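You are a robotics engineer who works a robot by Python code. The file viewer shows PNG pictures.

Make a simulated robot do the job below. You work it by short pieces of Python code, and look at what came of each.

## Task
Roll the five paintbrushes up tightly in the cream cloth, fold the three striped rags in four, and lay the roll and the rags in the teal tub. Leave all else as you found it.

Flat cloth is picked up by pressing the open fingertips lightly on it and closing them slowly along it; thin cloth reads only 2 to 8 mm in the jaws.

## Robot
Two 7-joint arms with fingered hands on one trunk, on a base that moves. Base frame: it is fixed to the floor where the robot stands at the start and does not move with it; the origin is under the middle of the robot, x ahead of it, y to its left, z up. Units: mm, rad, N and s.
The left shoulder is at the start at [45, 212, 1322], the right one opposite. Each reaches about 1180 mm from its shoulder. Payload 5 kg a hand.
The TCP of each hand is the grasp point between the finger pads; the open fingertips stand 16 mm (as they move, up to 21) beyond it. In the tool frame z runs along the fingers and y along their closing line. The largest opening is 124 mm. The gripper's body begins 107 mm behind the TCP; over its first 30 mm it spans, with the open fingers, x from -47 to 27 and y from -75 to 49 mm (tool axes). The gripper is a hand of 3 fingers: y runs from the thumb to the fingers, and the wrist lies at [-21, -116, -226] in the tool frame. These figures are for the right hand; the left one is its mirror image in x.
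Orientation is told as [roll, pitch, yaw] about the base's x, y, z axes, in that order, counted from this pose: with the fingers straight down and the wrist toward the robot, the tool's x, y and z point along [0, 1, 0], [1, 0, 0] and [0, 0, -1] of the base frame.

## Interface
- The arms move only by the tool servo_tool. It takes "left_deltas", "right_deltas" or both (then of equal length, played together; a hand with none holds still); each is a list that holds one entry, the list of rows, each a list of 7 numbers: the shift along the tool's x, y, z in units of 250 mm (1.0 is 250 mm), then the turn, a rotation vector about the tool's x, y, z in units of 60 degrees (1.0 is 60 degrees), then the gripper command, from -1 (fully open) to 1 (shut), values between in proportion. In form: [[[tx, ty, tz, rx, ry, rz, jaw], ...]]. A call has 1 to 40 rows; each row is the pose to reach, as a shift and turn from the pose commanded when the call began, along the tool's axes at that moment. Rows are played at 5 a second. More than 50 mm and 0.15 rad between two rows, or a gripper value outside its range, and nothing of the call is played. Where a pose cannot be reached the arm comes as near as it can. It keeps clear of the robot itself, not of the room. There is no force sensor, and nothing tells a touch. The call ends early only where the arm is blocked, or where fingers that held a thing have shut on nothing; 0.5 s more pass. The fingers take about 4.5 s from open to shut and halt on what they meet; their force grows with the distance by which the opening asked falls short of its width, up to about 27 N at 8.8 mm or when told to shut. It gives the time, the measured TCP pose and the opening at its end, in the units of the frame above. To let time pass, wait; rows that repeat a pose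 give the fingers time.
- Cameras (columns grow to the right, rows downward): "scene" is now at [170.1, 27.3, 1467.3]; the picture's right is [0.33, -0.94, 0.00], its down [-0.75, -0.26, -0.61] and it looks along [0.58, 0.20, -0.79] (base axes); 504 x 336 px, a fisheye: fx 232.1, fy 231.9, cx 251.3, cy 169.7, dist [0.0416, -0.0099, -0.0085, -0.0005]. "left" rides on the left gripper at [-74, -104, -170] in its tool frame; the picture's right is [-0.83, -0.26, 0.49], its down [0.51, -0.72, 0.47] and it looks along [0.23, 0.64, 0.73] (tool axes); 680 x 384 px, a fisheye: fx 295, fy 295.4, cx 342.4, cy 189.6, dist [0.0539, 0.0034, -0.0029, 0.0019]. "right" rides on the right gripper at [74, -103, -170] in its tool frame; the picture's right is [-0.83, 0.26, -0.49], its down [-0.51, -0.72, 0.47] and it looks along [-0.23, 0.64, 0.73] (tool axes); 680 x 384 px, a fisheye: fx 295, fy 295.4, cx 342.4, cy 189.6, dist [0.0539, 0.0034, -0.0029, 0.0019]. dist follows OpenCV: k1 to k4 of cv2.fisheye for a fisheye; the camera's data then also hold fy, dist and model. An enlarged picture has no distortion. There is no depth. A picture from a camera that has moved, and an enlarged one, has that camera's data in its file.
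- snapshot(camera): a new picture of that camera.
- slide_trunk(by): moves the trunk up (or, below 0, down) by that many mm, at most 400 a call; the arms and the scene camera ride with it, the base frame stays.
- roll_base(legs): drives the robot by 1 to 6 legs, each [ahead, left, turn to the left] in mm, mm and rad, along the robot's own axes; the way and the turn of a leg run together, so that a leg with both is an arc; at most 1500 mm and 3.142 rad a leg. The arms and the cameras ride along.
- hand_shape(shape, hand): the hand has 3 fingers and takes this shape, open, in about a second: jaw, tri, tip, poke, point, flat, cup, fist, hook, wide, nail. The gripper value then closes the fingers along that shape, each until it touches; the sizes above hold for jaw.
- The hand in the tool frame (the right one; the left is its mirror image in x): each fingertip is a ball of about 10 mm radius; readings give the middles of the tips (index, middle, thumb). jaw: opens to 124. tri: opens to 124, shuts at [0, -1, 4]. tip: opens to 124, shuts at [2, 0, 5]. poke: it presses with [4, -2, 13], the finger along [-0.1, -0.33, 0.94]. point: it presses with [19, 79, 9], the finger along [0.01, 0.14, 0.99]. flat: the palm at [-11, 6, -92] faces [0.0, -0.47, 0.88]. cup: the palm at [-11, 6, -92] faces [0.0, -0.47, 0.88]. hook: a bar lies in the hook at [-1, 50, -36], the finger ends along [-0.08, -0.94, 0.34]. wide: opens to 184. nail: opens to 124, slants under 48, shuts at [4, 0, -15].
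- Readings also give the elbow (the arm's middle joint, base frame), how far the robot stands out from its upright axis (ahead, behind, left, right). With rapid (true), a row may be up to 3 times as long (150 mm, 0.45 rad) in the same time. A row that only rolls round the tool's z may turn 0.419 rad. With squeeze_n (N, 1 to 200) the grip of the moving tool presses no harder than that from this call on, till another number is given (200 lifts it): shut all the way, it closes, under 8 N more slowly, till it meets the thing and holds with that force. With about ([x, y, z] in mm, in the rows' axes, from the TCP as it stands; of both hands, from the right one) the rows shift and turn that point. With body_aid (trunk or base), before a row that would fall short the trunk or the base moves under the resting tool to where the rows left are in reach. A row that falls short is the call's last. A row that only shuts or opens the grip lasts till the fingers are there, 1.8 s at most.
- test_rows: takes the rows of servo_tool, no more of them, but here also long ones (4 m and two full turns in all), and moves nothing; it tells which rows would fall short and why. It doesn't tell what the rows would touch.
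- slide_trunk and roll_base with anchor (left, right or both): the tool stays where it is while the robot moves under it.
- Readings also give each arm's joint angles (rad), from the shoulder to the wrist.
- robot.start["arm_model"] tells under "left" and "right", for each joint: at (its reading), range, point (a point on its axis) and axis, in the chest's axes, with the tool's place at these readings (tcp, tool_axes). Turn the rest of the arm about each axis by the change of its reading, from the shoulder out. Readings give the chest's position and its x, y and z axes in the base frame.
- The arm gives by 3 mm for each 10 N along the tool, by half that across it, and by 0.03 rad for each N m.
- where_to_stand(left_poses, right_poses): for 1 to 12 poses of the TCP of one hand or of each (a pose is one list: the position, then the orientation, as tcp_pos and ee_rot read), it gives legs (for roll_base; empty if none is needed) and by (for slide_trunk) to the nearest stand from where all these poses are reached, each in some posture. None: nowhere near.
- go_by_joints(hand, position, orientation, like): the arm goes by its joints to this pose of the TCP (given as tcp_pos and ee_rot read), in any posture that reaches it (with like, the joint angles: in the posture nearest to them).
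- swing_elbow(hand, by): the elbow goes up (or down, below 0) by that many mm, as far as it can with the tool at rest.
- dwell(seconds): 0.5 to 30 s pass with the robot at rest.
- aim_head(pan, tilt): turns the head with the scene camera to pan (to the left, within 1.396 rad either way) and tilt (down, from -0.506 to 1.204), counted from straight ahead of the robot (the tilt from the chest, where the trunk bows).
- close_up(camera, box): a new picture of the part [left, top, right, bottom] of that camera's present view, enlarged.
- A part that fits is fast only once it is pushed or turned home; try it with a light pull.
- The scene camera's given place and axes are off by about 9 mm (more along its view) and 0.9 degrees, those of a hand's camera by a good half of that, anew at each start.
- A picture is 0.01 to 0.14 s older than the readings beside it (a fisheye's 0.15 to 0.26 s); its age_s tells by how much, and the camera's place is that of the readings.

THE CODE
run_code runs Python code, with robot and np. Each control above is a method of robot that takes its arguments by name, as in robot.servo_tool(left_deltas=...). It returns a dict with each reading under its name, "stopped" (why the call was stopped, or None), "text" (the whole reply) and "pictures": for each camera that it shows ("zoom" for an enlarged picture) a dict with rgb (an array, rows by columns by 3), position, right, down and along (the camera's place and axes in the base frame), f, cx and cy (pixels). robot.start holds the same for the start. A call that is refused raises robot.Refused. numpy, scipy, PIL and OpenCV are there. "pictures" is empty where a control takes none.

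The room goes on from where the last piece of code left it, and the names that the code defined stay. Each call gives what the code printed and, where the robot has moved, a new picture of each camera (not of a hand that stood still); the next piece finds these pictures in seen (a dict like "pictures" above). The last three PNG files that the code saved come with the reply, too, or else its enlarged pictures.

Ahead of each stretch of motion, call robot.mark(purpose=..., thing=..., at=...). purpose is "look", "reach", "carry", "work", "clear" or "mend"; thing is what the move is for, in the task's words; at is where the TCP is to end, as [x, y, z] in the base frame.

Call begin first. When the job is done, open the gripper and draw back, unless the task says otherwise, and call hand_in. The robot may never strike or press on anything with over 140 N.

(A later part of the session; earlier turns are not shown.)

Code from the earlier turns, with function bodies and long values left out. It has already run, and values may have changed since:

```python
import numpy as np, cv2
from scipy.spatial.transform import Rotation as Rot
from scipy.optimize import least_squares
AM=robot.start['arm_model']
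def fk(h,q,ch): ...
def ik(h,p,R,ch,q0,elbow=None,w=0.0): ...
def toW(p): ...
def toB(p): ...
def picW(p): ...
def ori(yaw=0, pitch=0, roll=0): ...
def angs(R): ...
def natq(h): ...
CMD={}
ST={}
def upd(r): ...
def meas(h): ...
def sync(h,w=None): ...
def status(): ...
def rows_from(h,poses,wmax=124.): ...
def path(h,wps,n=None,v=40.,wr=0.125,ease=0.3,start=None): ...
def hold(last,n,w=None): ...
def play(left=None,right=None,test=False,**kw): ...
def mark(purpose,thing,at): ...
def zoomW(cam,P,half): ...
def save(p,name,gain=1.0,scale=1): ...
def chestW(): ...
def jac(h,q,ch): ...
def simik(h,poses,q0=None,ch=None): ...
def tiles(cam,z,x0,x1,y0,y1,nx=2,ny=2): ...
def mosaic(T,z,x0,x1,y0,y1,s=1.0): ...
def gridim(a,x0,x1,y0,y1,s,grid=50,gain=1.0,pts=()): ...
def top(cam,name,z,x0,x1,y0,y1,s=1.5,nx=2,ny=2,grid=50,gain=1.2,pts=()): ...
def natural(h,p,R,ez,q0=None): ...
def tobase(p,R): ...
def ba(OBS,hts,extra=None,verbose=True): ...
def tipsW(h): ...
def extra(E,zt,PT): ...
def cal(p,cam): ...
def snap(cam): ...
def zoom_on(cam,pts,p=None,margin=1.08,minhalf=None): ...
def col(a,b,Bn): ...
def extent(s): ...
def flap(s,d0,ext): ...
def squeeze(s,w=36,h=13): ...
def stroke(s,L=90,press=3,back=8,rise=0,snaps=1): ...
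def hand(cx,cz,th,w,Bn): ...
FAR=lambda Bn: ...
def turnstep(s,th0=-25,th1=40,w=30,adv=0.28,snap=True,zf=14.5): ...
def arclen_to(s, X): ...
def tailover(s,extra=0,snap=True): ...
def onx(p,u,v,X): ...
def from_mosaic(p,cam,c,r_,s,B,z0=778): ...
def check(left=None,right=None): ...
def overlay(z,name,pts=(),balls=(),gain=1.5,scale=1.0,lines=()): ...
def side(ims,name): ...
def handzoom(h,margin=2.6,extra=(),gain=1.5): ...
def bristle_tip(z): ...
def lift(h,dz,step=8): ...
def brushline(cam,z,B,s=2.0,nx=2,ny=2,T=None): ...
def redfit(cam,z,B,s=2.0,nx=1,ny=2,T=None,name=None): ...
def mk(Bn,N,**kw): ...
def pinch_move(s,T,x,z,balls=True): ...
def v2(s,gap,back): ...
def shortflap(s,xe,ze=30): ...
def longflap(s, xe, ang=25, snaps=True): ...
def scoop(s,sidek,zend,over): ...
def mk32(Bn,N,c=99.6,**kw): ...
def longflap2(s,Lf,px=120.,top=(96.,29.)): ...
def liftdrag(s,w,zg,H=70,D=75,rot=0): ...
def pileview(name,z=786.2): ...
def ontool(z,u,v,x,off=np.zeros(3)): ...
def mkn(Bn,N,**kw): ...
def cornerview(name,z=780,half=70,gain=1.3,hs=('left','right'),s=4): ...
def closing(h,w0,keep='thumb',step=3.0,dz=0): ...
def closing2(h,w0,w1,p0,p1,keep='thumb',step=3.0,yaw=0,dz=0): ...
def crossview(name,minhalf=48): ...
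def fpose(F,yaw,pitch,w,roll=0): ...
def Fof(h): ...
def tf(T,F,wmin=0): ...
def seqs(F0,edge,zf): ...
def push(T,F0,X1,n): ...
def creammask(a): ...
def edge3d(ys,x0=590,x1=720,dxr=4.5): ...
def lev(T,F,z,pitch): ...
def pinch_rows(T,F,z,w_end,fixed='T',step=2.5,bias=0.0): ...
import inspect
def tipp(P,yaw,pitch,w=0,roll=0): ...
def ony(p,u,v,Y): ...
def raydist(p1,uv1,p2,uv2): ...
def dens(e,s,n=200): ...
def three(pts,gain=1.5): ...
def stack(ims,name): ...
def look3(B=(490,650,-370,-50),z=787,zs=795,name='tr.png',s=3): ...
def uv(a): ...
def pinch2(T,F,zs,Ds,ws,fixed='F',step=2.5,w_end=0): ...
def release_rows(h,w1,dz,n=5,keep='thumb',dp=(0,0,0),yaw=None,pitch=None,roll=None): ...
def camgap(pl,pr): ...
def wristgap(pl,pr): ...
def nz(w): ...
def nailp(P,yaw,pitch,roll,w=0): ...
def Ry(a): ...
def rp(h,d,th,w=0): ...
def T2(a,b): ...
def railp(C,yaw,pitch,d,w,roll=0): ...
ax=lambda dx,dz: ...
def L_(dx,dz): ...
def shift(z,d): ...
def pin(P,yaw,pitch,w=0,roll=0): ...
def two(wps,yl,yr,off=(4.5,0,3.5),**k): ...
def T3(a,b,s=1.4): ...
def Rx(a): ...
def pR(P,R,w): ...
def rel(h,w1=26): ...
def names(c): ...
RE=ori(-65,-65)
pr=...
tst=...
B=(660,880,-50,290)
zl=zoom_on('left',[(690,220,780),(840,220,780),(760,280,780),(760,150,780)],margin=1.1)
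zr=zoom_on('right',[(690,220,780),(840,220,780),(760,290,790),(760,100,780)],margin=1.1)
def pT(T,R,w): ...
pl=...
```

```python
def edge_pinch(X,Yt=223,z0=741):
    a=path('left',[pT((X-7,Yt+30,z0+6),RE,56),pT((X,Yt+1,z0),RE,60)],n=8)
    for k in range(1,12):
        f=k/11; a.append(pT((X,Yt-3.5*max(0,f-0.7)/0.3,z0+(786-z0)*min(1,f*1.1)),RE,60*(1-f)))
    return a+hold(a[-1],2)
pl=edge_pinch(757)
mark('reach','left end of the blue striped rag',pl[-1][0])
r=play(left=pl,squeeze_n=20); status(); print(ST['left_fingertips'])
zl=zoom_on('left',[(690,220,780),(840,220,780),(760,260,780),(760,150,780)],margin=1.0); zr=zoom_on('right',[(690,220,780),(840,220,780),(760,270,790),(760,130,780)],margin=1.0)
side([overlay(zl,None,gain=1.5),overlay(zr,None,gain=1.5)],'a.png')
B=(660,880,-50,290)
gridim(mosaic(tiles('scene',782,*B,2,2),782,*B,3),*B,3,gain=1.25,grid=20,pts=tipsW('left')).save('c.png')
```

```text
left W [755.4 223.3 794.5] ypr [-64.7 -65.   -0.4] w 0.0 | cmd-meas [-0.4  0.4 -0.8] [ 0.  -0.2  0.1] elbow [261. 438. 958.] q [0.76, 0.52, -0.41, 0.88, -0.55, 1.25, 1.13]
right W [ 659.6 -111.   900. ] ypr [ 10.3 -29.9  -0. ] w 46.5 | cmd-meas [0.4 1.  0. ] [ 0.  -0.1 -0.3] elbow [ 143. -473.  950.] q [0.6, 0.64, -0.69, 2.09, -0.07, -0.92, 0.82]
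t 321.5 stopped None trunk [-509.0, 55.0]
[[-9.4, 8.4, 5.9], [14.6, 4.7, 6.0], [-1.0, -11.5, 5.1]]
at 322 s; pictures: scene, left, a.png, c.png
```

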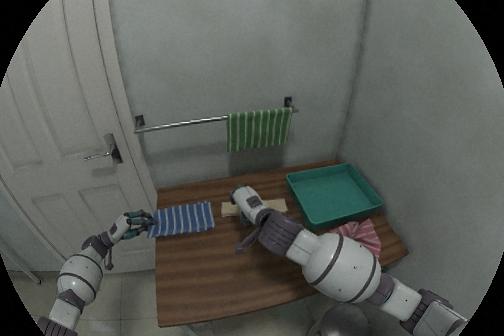

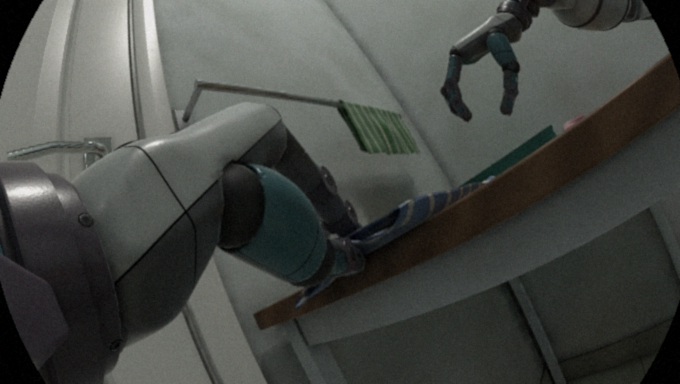

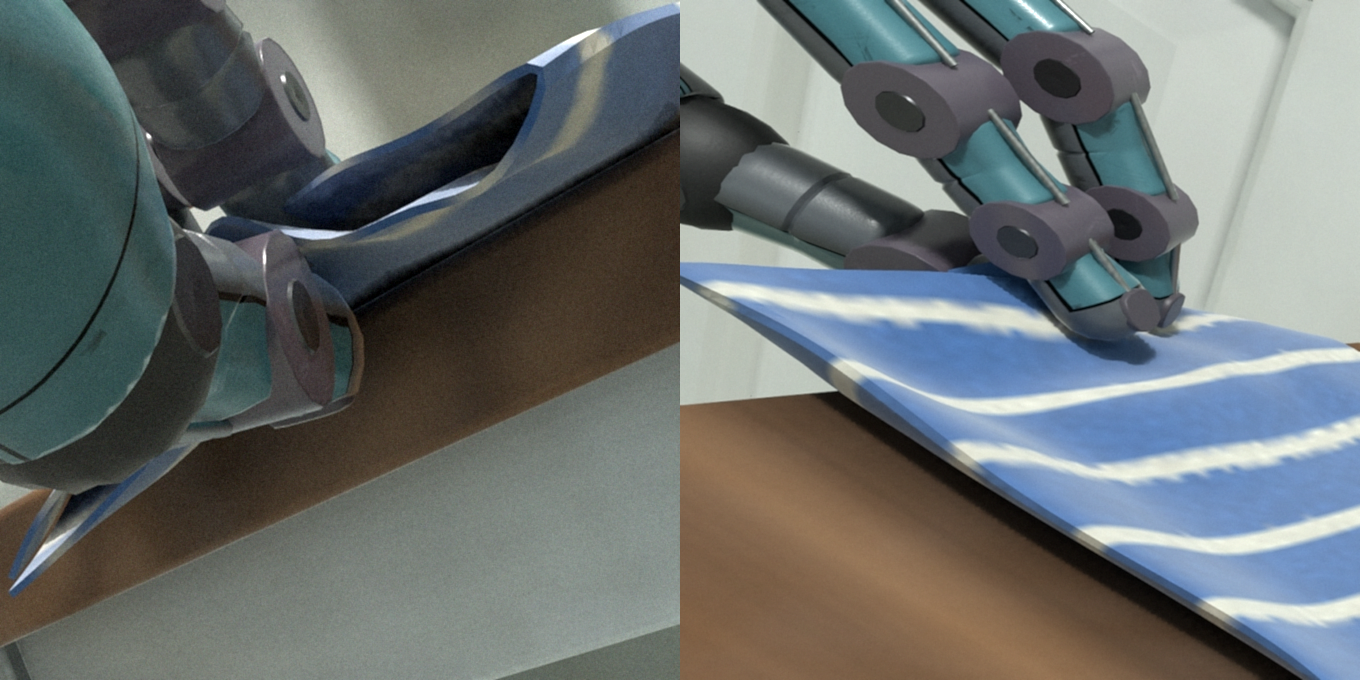

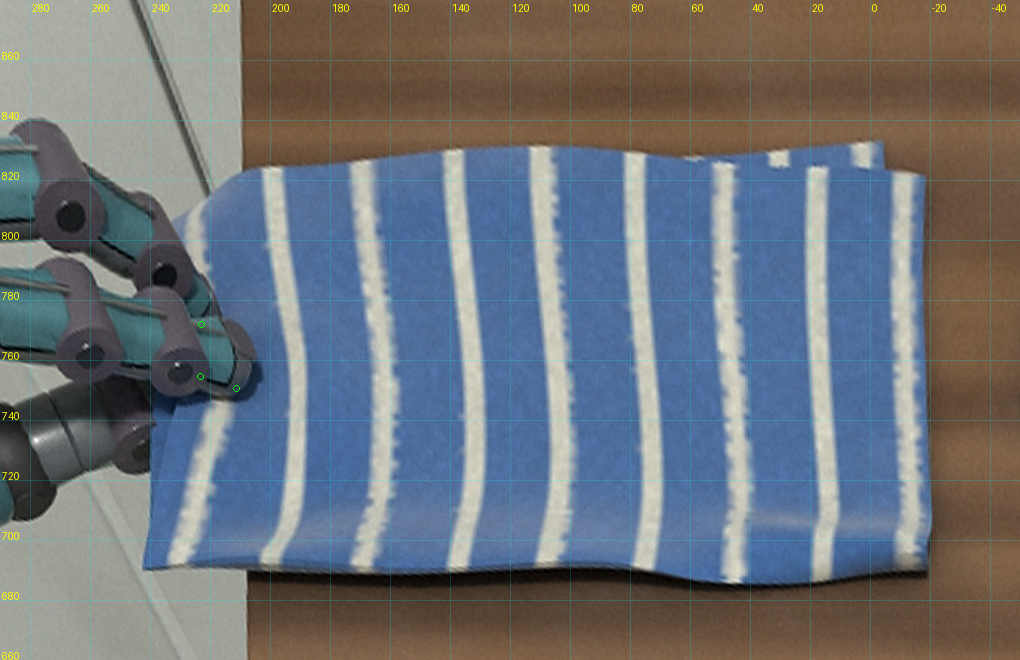

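```python
P0=CMD['left'][0]+RE@np.array([0,0,7.]); print(P0)
def arc(a,X,Yc,r,z0=794,h=92,rot=85,z1=None):
    z1=z0 if z1 is None else z1
    return pR((X,Yc+r*np.cos(np.radians(a)),z0+(z1-z0)*a/180+h*np.sin(np.radians(a))),Rx(a*rot/180)@RE,0)
pl=path('left',[arc(a,758,108,109) for a in (12,30,50,70,90,110,130)],n=16)
check(pl,None)
mark('work','blue striped rag, second fold',arc(180,758,108,109)[0])
r=play(left=pl,squeeze_n=20); status()
zr=zoom_on('right',[(680,220,780),(840,220,780),(760,0,900),(680,-30,780),(840,-30,780)],margin=1.0)
overlay(zr,'a.png',gain=1.5,scale=1.4)
B=(660,880,-50,290)
gridim(mosaic(tiles('scene',782,*B,2,2),782,*B,3),*B,3,gain=1.25,grid=20,pts=tipsW('left')).save('c.png')
```

```text
[757.7 218.  790.7]
left rows 16 err 0.2 0.001 elbow min [239. 445. 959.] max [ 378.  547. 1123.] end [ 378.  493. 1122.] margin [1.66, 0.94, 1.29, 0.87, 0.91, 0.79, 0.46]
left W [755.1  37.5 871.9] ypr [-79.5  -5.7  22.1] w 0.0 | cmd-meas [ 0.2  0.6 -1. ] [ 0.1  0.2 -0.2] elbow [ 370.  488. 1102.] q [1.25, 0.7, -1.19, 1.65, -1.98, 0.72, 2.52]
right W [ 659.7 -110.9  900.1] ypr [ 10.3 -29.9  -0. ] w 46.5 | cmd-meas [ 0.3  0.9 -0.1] [ 0.  -0.1 -0.3] elbow [ 143. -473.  949.] q [0.6, 0.64, -0.69, 2.09, -0.07, -0.92, 0.82]
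t 325.6 stopped None trunk [-509.0, 55.0]
at 326 s; pictures: scene, left, a.png, c.png
```

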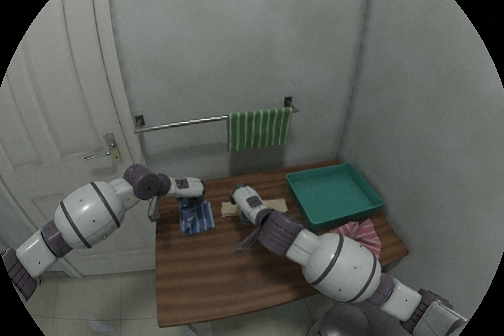

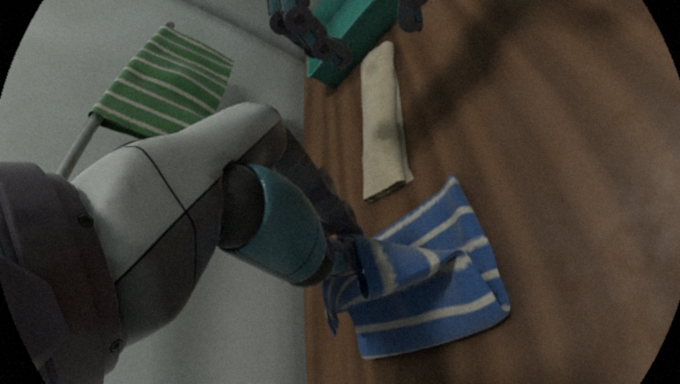

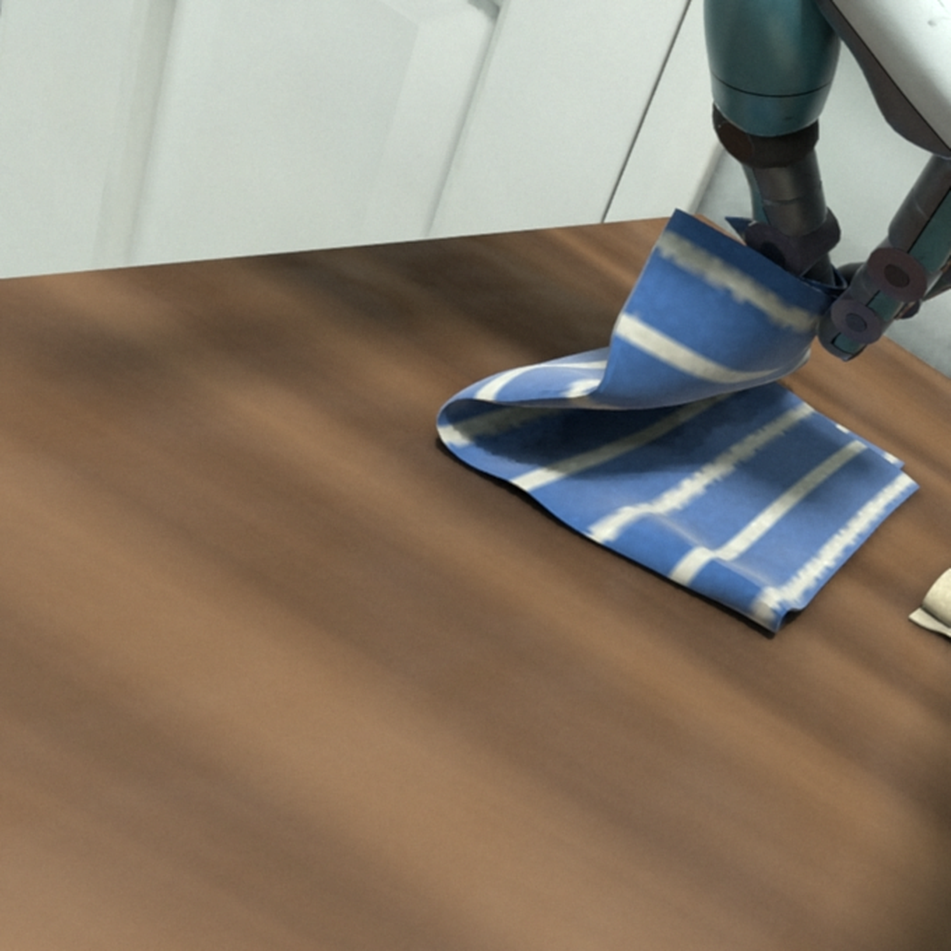

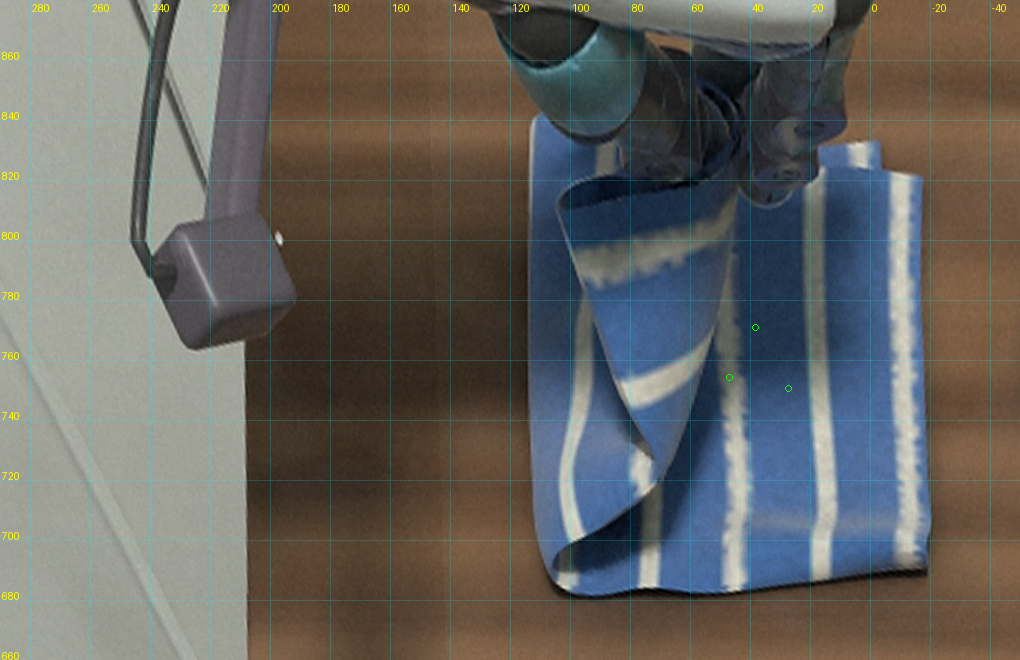

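```python
pl=path('left',[pR((758,16,843),Rx(74)@RE,0),pR((758,2,820),Rx(87)@RE,0),pR((758,-3,806),Rx(96)@RE,0)],n=9)
check(pl,None); 
print([(pl[-1][0]+pl[-1][1]@np.array(t)).round() for t in [(-8,11,5),(15,8,5),(0,-6,8),(0,45,-40),(0,-45,-35)]], camgap(pl,[CMD['right']]*len(pl)))
r=play(left=pl,squeeze_n=20); status()
zr=zoom_on('right',[(680,150,780),(840,150,780),(760,0,880),(680,-50,780),(840,-50,780)],margin=1.0)
overlay(zr,'a.png',gain=1.5,scale=1.4)
B=(660,880,-70,170)
gridim(mosaic(tiles('scene',785,*B,2,2),785,*B,3),*B,3,gain=1.25,grid=20,pts=tipsW('left')).save('c.png')
```

```text
left rows 9 err 0.2 0.0 elbow min [ 375.  357. 1102.] max [ 445.  482. 1109.] end [ 445.  357. 1109.] margin [1.58, 0.8, 1.14, 0.87, 0.48, 0.82, 0.3]
[array([752., -13., 799.]), array([772., -12., 810.]), array([757.,   3., 808.]), array([748., -66., 821.]), array([734.,  14., 860.])] 149.67424874689132
left W [755.4  -7.2 812.5] ypr [-78.5  28.5  28.5] w 0.0 | cmd-meas [-0.1  0.7 -1.1] [-0.1 -0.1  0.2] elbow [ 447.  357. 1112.] q [1.39, 0.4, -1.43, 1.48, -2.37, 1.19, 2.7]
right W [ 659.7 -110.9  900. ] ypr [ 10.3 -29.9  -0. ] w 46.5 | cmd-meas [0.3 0.9 0. ] [ 0.  -0.1 -0.3] elbow [ 143. -473.  949.] q [0.6, 0.64, -0.69, 2.09, -0.07, -0.92, 0.82]
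t 328.1 stopped None trunk [-509.0, 55.0]
at 328 s; pictures: scene, left, a.png, c.png
```

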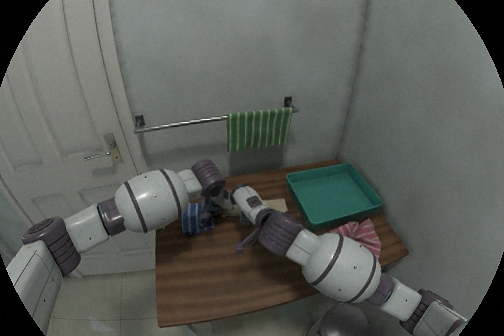

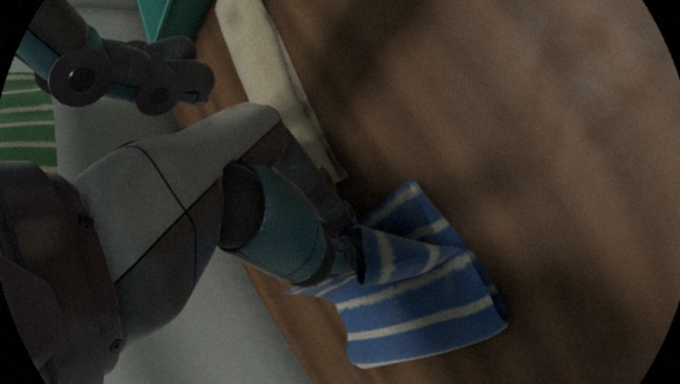

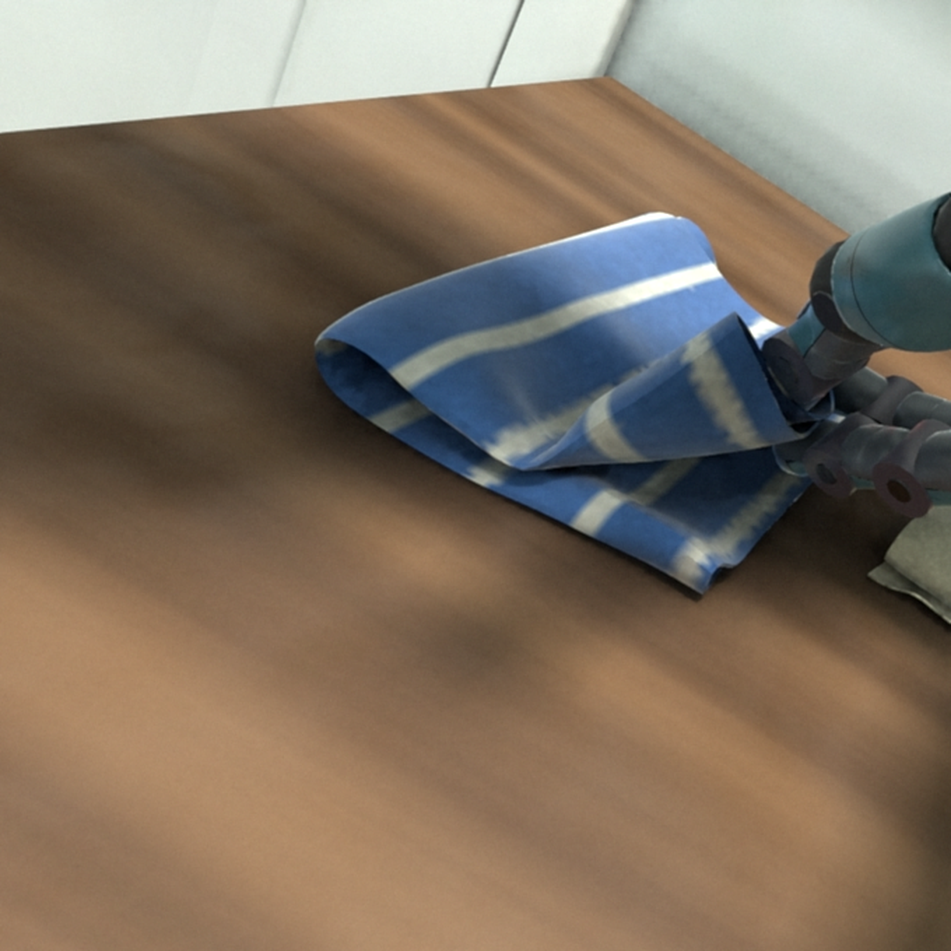

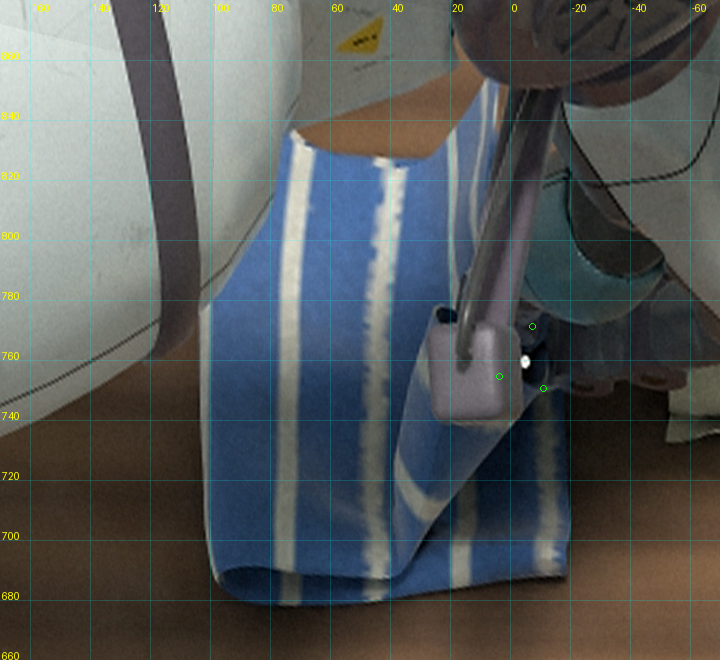

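```python
T0=CMD['left'][0]+CMD['left'][1]@np.array([0,-5,7.5])
pl=[pT(T0+np.array([-3,-3,10])*k/6,Rx(96-20*k/6)@RE,28*k/6) for k in range(1,7)]
print([(pl[-1][0]+pl[-1][1]@np.array(t)).round() for t in [(-8,23,5),(15,23,5),(0,-19,8),(0,50,-30)]])
mark('clear','blue striped rag',pl[-1][0])
r=play(left=pl,squeeze_n=200); status()
zr=zoom_on('right',[(680,150,780),(840,150,780),(760,0,880),(680,-50,780),(840,-50,780)],margin=1.0)
overlay(zr,'a.png',gain=1.5,scale=1.4)
zl=zoom_on('left',[(680,120,780),(840,120,780),(680,-40,780),(840,-40,780)],margin=1.0); overlay(zl,'b.png',gain=1.7,scale=1.2);
```

```text
[array([754., -44., 811.]), array([774., -41., 820.]), array([754.,  -1., 818.]), array([752., -76., 841.])]
left W [754.6 -22.1 822. ] ypr [-79.5   8.7  24.5] w 25.5 | cmd-meas [ 0.2  0.6 -0.2] [ 0.1  0.  -0.1] elbow [ 415.  407. 1093.] q [1.3, 0.51, -1.31, 1.55, -2.25, 0.91, 2.68]
right W [ 659.5 -111.   899.5] ypr [ 10.3 -29.9  -0. ] w 46.5 | cmd-meas [0.5 1.  0.5] [ 0.  -0.1 -0.3] elbow [ 143. -473.  950.] q [0.6, 0.64, -0.69, 2.09, -0.07, -0.92, 0.82]
t 330.1 stopped None trunk [-509.0, 55.0]
at 330 s; pictures: scene, left, a.png, b.png
```

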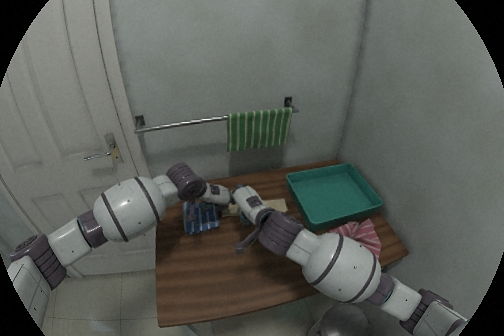

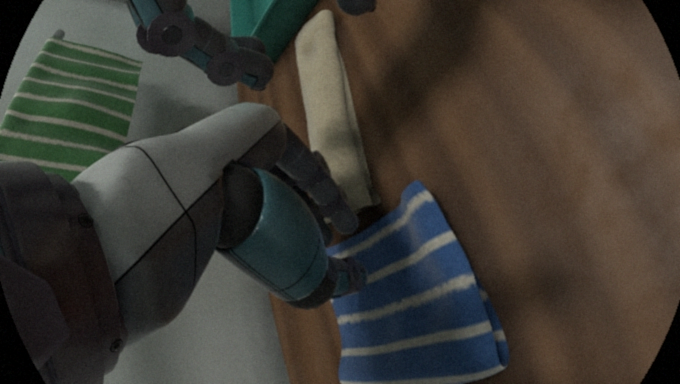

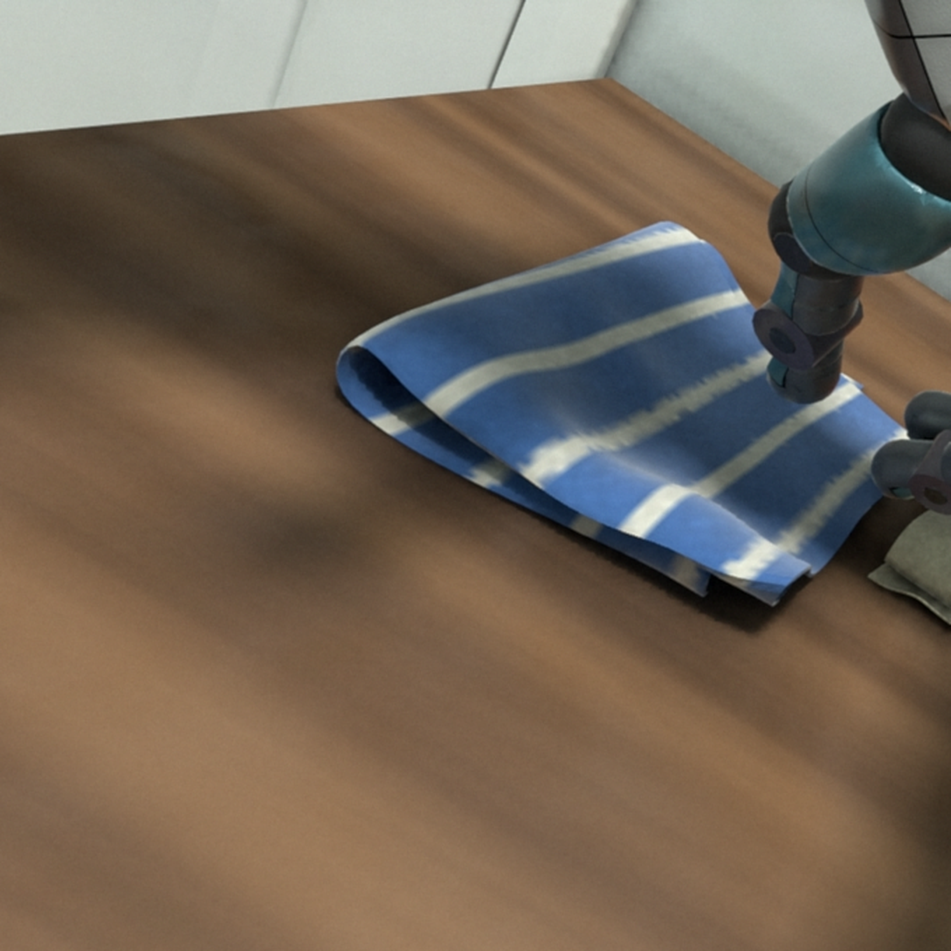

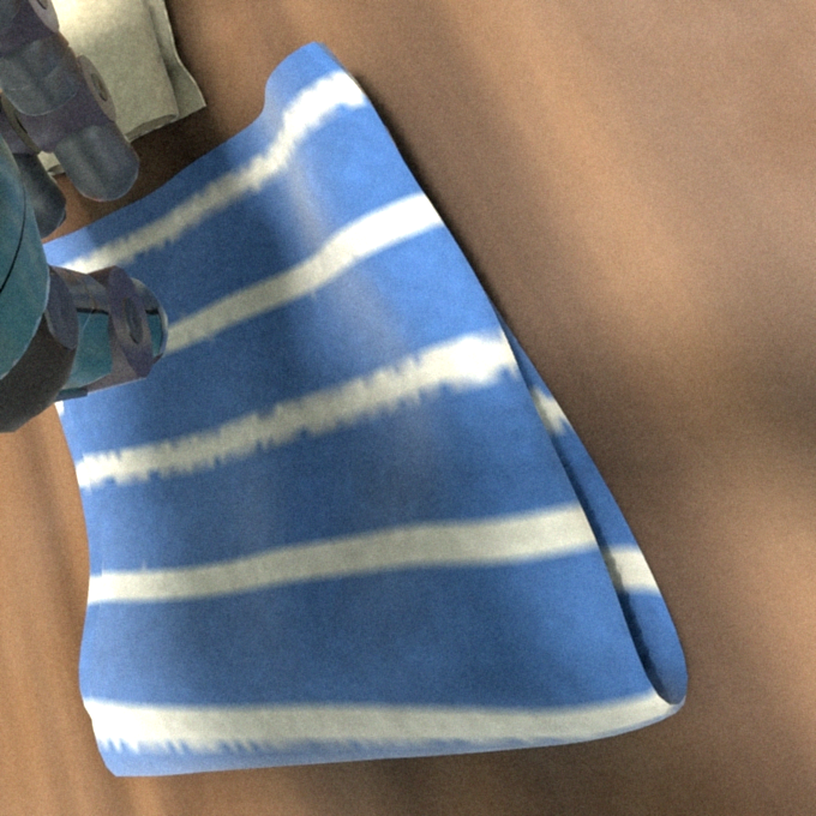

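```python
zg1=zoom_on('left',[(905,-115,960),(905,-115,1120),(905,-250,1000)],margin=1.1); ze=zoom_on('left',[(770,-58,790)],minhalf=45)
zg2=zoom_on('right',[(905,-115,950),(905,-115,1050),(905,-200,1000)],margin=1.1)
side([overlay(zg1,None,gain=1.8),overlay(zg2,None,gain=1.8)],'a.png'); overlay(ze,'b.png',gain=2.2,scale=1.3); print(zg1['position'],zg2['position'])
```

```text
[604.6  36.  963.9] [475.4 -66.5 995.2]
at 330 s; pictures: a.png, b.png
```

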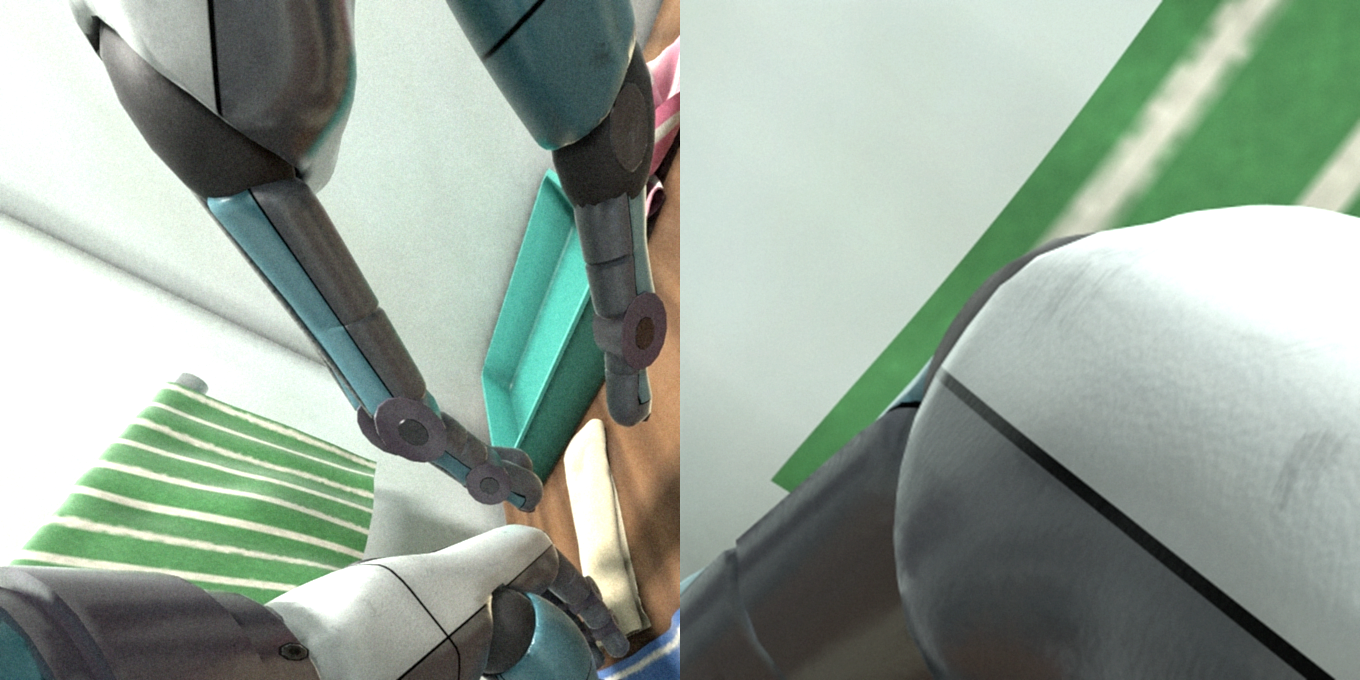

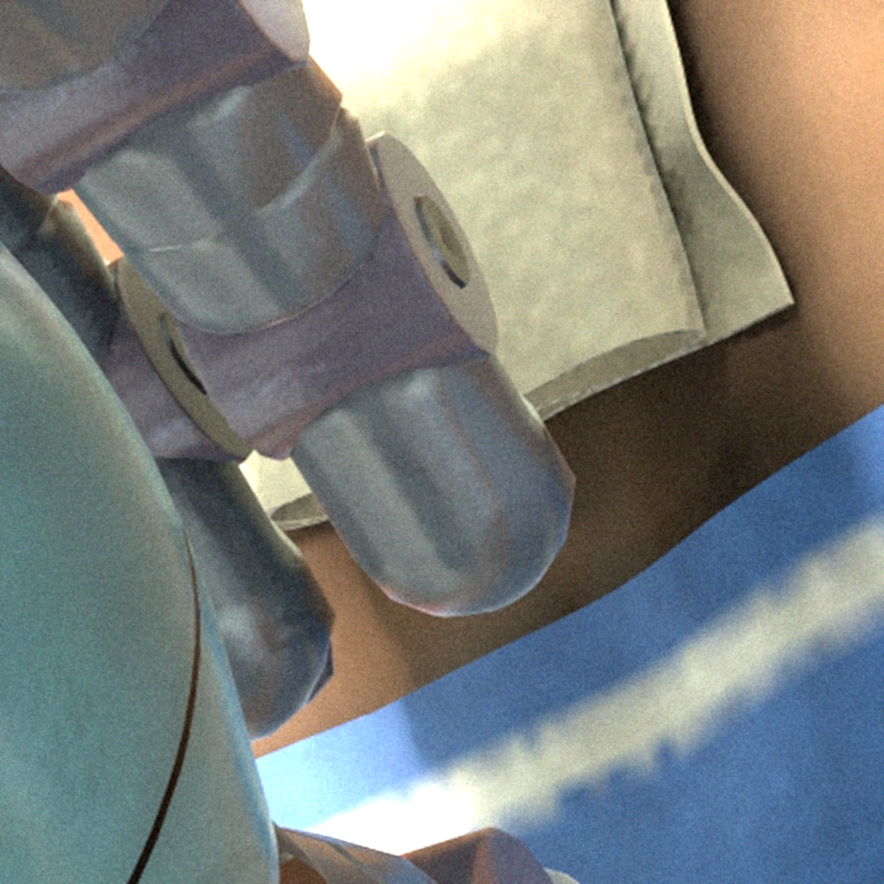

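```python
PT=-44
CLr=np.array([905,-139,1109.]); CRr=np.array([909.5,-345,1113.5])
pl=path('left',[[np.array([748,-5,880.]),ori(-68,0,16),30],[np.array([745,-20,985.]),ori(-35,-22,6),40],[np.array([790,-95,1120.]),ori(-6,-40),48],railp(CLr,0,PT,55,50)],v=34)
pr=path('right',[[np.array([675,-190,940.]),ori(6,-33),48],[np.array([720,-270,1030.]),ori(2,-38),48],[np.array([795,-325,1128.]),ori(0,-42),50],railp(CRr,0,PT,55,50)],n=len(pl))
check(pl,pr); print(camgap(pl,pr),wristgap(pl,pr),min(np.linalg.norm(a[0]-b[0]) for a,b in zip(pl,pr)))
print([round(np.linalg.norm(a[0]+a[1]@np.array([-74,-104,-170.])-b[0]-b[1]@np.array([74,-103,-170.]))) for a,b in zip(pl,pr)])
print([round(np.linalg.norm(a[0]+a[1]@np.array([-74,-104,-170.])-b[0]-b[1]@np.array([-10,-50,-140.]))) for a,b in zip(pl,pr)])
```

```text
left rows 21 err 52.3 0.478 elbow min [254. 149. 896.] max [ 414.  446. 1099.] end [327. 149. 948.] margin [1.66, 0.29, 1.27, 0.57, 0.0, 0.77, 0.0]
right rows 21 err 0.3 0.0 elbow min [ 127. -563.  950.] max [ 253. -474. 1081.] end [ 253. -540. 1081.] margin [1.73, 1.04, 1.88, 0.39, 2.6, 1.09, 2.12]
58.465596580700165 248.08163978819553 153.94141458648878
[171, 177, 186, 198, 206, 209, 210, 210, 208, 205, 200, 189, 173, 153, 131, 109, 94, 81, 70, 63, 58]
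[193, 205, 221, 240, 255, 264, 272, 278, 282, 284, 284, 276, 263, 246, 226, 206, 193, 180, 169, 161, 157]
at 330 s; pictures: none, as the robot has not moved
```

```python
def qnow(h): return np.array(ST[h+'_joint angles'])
def jpath(h,qs,ws,n):
    from scipy.interpolate import PchipInterpolator as PI
    qs=np.array(qs); s=np.concatenate([[0],np.cumsum(np.linalg.norm(np.diff(qs,axis=0),axis=1))]); s/=s[-1]; f=PI(s,qs); ch=chestW()
    p0,R0_,_=fk(h,qs[0],ch); dp=CMD[h][0]-p0; dR=Rot.from_matrix(CMD[h][1]@R0_.T).as_rotvec(); out=[]
    t=np.linspace(0,1,n+1)[1:]; t=0.6*t+0.4*(3*t**2-2*t**3)
    for x in t:
        p,R,pts=fk(h,f(x),ch); out.append([p+dp*(1-x),Rot.from_rotvec(dR*(1-x)).as_matrix()@R,float(np.interp(x,s,ws))])
    return out
gl=railp(CLr,0,PT,55,50)
q1,e1,c1=natural('left',gl[0],gl[1],990,q0=np.array([1.0,0.3,-0.9,1.9,-0.3,-1.2,1.2])); print(q1.round(2),e1.round(),c1)
q0=qnow('left')
up=[np.array([748,5,900.]),CMD['left'][1]]
qu,eu,cu=natural('left',up[0],ori(-72,0,18),1110,q0=q0); print(qu.round(2),eu.round(),cu)
pl=jpath('left',[q0,qu,q1],[28,34,50],26)
for a in pl[::2]: print(a[0].round(),np.round(angs(a[1])))
check(pl,None)
```

```text
[ 1.1 -0.1 -0.6  1.6 -0.5 -1.1  0.7] [376. 157. 990.] 2.2962022803557785e-25
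[ 1.3  0.6 -1.2  1.7 -2.1  0.9  2.8] [ 399.  454. 1110.] 5.04602142623513e-26
[752.  -8. 852.] [-76.   5.  22.]
[748.   3. 907.] [-72.  -1.  17.]
[749. -13. 946.] [-71.  -7.  12.]
[751. -33. 995.] [-70. -15.   7.]
[ 755.  -57. 1053.] [-69. -25.   3.]
[ 763.  -80. 1121.] [-68. -38.  -0.]
[ 777.  -99. 1195.] [-65. -52.  -2.]
[ 799. -107. 1266.] [-57. -67.  -6.]
[ 830. -102. 1319.] [-28. -78. -25.]
[ 867.  -90. 1338.] [ 24. -79. -65.]
[ 898.  -83. 1313.] [ 33. -72. -58.]
[ 906.  -93. 1252.] [ 20. -64. -32.]
[ 884. -121. 1182.] [  6. -51.  -8.]
left rows 26 err 0.5 0.001 elbow min [ 396.  283. 1034.] max [ 469.  458. 1123.] end [ 469.  283. 1123.] margin [1.55, 0.64, 1.3, 0.84, 0.65, 0.67, 0.19]
at 330 s; pictures: none, as the robot has not moved
```

```python
def armq(h,p,wrist,q0,ez):
    def f(a):
        q=np.concatenate([a,wrist]); pp,RR,pts=fk(h,q,chestW()); return np.concatenate([pp-p,[0.3*(pts[3][2]-ez)]])
    rg=np.array(AM[h]['range'])[:4]; s=least_squares(f,q0[:4],bounds=(rg[:,0],rg[:,1])); return np.concatenate([s.x,wrist])
qa=armq('left',np.array([735,0,965.]),[-1.55,0.45,2.25],qu,1100)
qb=armq('left',np.array([735,-35,1040.]),[-1.05,-0.1,1.65],qa,1070)
qc=armq('left',np.array([775,-100,1120.]),[-0.65,-0.7,1.1],qb,1025)
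pl=jpath('left',[q0,qu,qa,qb,qc,q1],[28,30,36,42,48,50],24)
for a in pl[::2]: print(a[0].round(),np.round(angs(a[1])))
check(pl,None)
o=simik('left',pl); print(np.round([k[0] for k in o[::3]],2))
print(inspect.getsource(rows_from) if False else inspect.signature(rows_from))
```

```text
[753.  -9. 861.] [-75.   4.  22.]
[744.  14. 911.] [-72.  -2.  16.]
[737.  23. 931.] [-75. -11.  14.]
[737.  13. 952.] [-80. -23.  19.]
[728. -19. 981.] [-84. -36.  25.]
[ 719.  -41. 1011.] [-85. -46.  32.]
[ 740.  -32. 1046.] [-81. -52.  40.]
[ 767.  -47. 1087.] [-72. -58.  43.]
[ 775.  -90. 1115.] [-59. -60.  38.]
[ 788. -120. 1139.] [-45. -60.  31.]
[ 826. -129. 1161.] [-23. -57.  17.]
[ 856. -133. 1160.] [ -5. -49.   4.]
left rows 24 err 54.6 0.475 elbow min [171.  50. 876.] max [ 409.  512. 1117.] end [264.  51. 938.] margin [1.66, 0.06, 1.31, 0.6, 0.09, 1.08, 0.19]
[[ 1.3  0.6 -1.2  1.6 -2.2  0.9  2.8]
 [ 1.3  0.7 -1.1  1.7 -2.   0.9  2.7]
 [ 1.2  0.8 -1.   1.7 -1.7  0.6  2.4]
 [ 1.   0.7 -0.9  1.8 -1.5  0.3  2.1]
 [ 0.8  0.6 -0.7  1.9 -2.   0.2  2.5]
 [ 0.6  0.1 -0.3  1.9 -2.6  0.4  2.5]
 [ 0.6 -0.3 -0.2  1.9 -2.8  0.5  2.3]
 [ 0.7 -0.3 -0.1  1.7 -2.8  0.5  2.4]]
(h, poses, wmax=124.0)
at 330 s; pictures: none, as the robot has not moved
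```

```python
for tgt,Rt in [((790,-125,1130),ori(0,-44)),((760,-110,1060),ori(-10,-40)),((760,-100,1040),ori(-25,-45,10))]:
    qt,et,ct=natural('left',np.array(tgt,float),Rt,990,q0=q1)
    for nm,qs in (('qu',qu),('qa',qa)):
        P=np.array([fk('left',qs+(qt-qs)*x,chestW())[0] for x in np.linspace(0,1,21)])
        print(tgt,nm,qt.round(2),P.min(0).round(),P.max(0).round(),round(np.linalg.norm(np.diff(P,axis=0),axis=1).sum()))
```

```text
(790, -125, 1130) qu [ 1.1  0.1 -0.8  1.8 -0.5 -1.3  0.9] [ 718. -238.  900.] [ 814.    5. 1258.] 676
(790, -125, 1130) qa [ 1.1  0.1 -0.8  1.8 -0.5 -1.3  0.9] [ 735. -130.  965.] [ 825.    0. 1209.] 400
(760, -110, 1060) qu [ 1.   0.3 -0.9  1.9 -0.3 -1.2  1. ] [ 702. -214.  900.] [ 787.    5. 1192.] 604
(760, -110, 1060) qa [ 1.   0.3 -0.9  1.9 -0.3 -1.2  1. ] [ 735. -114.  965.] [ 798.    0. 1153.] 349
(760, -100, 1040) qu [ 1.   0.4 -1.   1.9 -0.3 -1.   0.9] [ 696. -198.  900.] [ 773.    5. 1147.] 528
(760, -100, 1040) qa [ 1.   0.4 -1.   1.9 -0.3 -1.   0.9] [ 735. -108.  965.] [ 783.    0. 1119.] 291
at 330 s; pictures: none, as the robot has not moved
```

```python
pl=jpath('left',[q0,qu,qa],[28,34,42],14)
pr=path('right',[[np.array([675,-200,935.]),ori(2,-33),48],[np.array([715,-290,1020.]),ori(-4,-38),48],[np.array([770,-345,1100.]),ori(-6,-42),50]],n=14)
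check(pl,pr)
qt,et,ct=natural('left',np.array([790,-125,1130.]),ori(0,-44),990,q0=q1)
sw=[fk('left',qa+(qt-qa)*x,chestW())[:2] for x in np.linspace(0,1,21)]
print(camgap([[a,b] for a,b in sw],[pr[-1]]*21),wristgap([[a,b] for a,b in sw],[pr[-1]]*21))
mark('reach','green striped rag',(850,-240,1150))
r=play(left=pl,right=pr); status()
B=(660,880,-70,170)
gridim(mosaic(tiles('scene',787,*B,2,2),787,*B,3),*B,3,gain=1.25,grid=20).save('c.png')
```

```text
left rows 14 err 0.0 0.0 elbow min [ 331.  420. 1078.] max [ 412.  512. 1118.] end [ 331.  511. 1078.] margin [1.66, 0.94, 1.28, 0.77, 0.64, 1.08, 0.19]
right rows 14 err 0.1 0.0 elbow min [ 121. -554.  950.] max [ 174. -475. 1040.] end [ 174. -554. 1040.] margin [1.71, 1.04, 1.89, 0.39, 2.76, 1.07, 2.08]
57.83964964029231 238.73840817472717
left W [734.5  -0.5 965.7] ypr [-82.1 -29.4  21.5] w 40.4 | cmd-meas [ 0.5  0.5 -0.7] [-0.1 -0.   0.1] elbow [ 331.  511. 1077.] q [1.11, 0.74, -0.98, 1.74, -1.6, 0.52, 2.25]
right W [ 769.9 -345.1 1100.4] ypr [ -5.8 -41.8  -0.1] w 48.3 | cmd-meas [ 0.1  0.1 -0.4] [ 0.1 -0.2 -0.1] elbow [ 174. -555. 1041.] q [0.77, 0.84, -0.42, 2.02, 0.07, -0.91, 0.87]
t 333.4 stopped None trunk [-509.0, 55.0]
at 333 s; pictures: scene, right, left, c.png
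```

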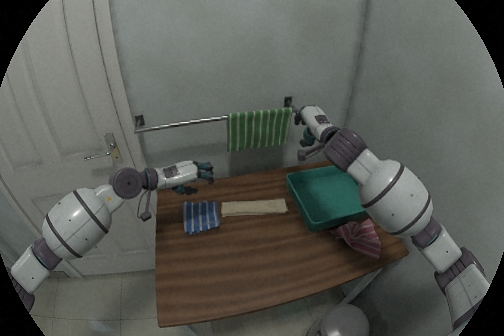

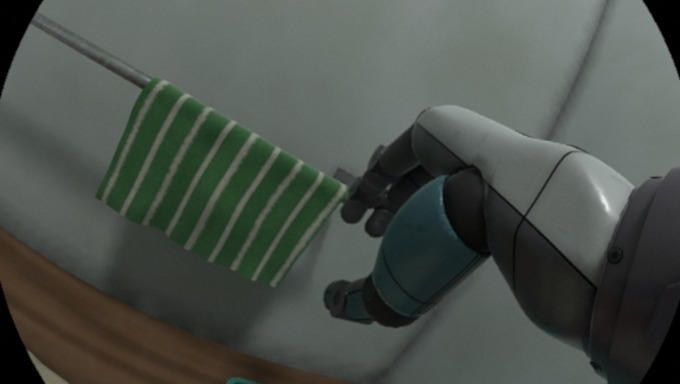

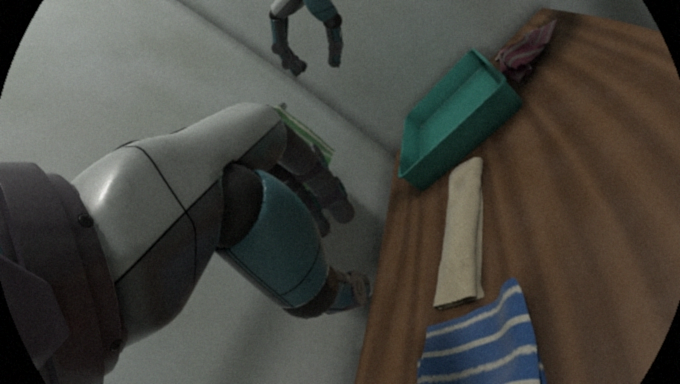

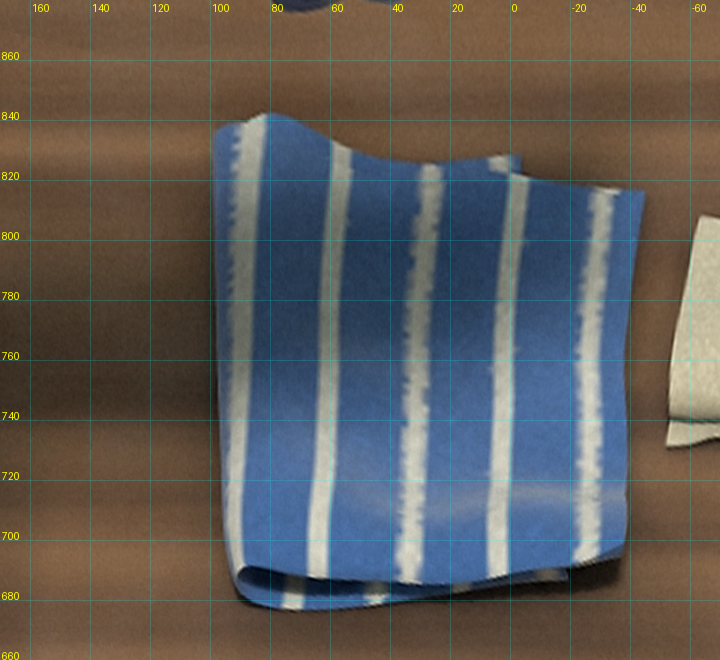

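```python
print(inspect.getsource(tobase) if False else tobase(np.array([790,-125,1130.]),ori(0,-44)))
pos,rot=tobase(np.array([790,-125,1130.]),ori(0,-44))
r=robot.go_by_joints(hand='left',position=list(map(float,pos)),orientation=list(map(float,rot)),like=list(map(float,qt))); upd(r); sync('left',42); status()
pl=path('left',[railp(CLr,0,PT,55,50)],n=6); pr=path('right',[railp(CRr,-3,PT,55,50)],n=6)
check(pl,pr); print(camgap(pl,pr))
```

```text
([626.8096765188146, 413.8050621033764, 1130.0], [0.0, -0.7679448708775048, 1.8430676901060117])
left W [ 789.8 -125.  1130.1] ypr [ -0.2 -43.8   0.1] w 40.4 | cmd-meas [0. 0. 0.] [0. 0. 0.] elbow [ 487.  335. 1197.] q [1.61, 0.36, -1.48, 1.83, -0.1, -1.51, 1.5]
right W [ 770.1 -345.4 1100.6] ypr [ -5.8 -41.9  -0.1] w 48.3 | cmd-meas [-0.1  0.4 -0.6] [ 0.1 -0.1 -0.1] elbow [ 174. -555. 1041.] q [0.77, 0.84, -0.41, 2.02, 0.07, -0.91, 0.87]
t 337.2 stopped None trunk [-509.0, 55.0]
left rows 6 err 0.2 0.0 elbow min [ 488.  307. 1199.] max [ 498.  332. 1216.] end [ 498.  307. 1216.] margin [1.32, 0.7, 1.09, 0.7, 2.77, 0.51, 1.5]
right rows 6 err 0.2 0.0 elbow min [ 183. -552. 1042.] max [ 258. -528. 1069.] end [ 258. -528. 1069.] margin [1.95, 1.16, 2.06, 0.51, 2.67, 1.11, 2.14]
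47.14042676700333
at 337 s; pictures: scene, left
```

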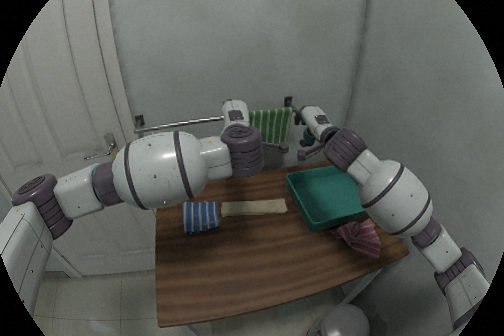

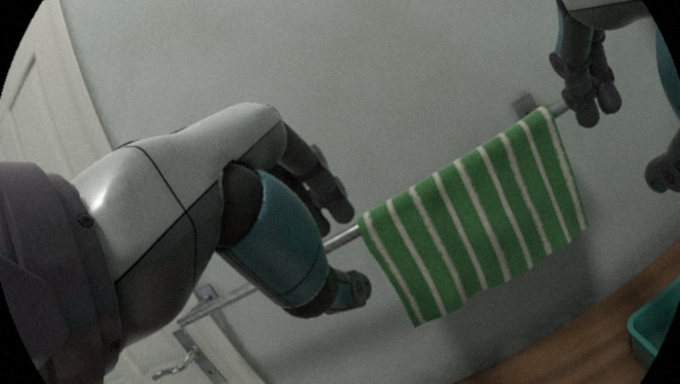

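```python
pl=path('left',[railp(CLr,0,PT,50,50)],n=6); pr=path('right',[railp(CRr,0,PT,50,50)],n=6)
r=play(left=pl,right=pr); status()
zl=zoom_on('left',[(905,-85,1108),(905,-180,1108),(905,-130,1070)],margin=1.2); zr=zoom_on('right',[(905,-300,1108),(905,-400,1108),(905,-350,1070)],margin=1.2)
zlr=zoom_on('left',[(905,-300,1108),(905,-400,1108),(905,-350,1060)],margin=1.2); zrl=zoom_on('right',[(905,-85,1108),(905,-180,1108),(905,-130,1060)],margin=1.2)
def LL(C): return [(np.array([C[0],-60,C[2]]),np.array([C[0],-400,C[2]]))]
side([overlay(zl,None,lines=LL(CLr),gain=1.3),overlay(zlr,None,lines=LL(CLr),gain=1.3)],'a.png')
side([overlay(zrl,None,lines=LL(CRr),gain=1.3),overlay(zr,None,lines=LL(CRr),gain=1.3)],'b.png')
print(zl['position'],zr['position'])
```

```text
left W [ 867.3 -138.9 1148. ] ypr [ -0.  -44.1  -0. ] w 48.4 | cmd-meas [ 0.2 -0.1 -0.2] [0.  0.1 0. ] elbow [ 497.  305. 1216.] q [1.65, 0.3, -1.46, 1.62, -0.06, -1.36, 1.49]
right W [ 872.  -344.5 1151.8] ypr [  0.5 -43.8  -0.4] w 48.3 | cmd-meas [ 0.  -0.5  0.5] [ 0.3 -0.2 -0.2] elbow [ 255. -538. 1078.] q [1.03, 0.78, -0.53, 1.75, 0.27, -0.74, 0.7]
t 338.9 stopped None trunk [-509.0, 55.0]
[ 670.8 -210.5 1198.3] [ 680.  -268.5 1202.7]
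at 339 s; pictures: scene, right, left, a.png, b.png
```

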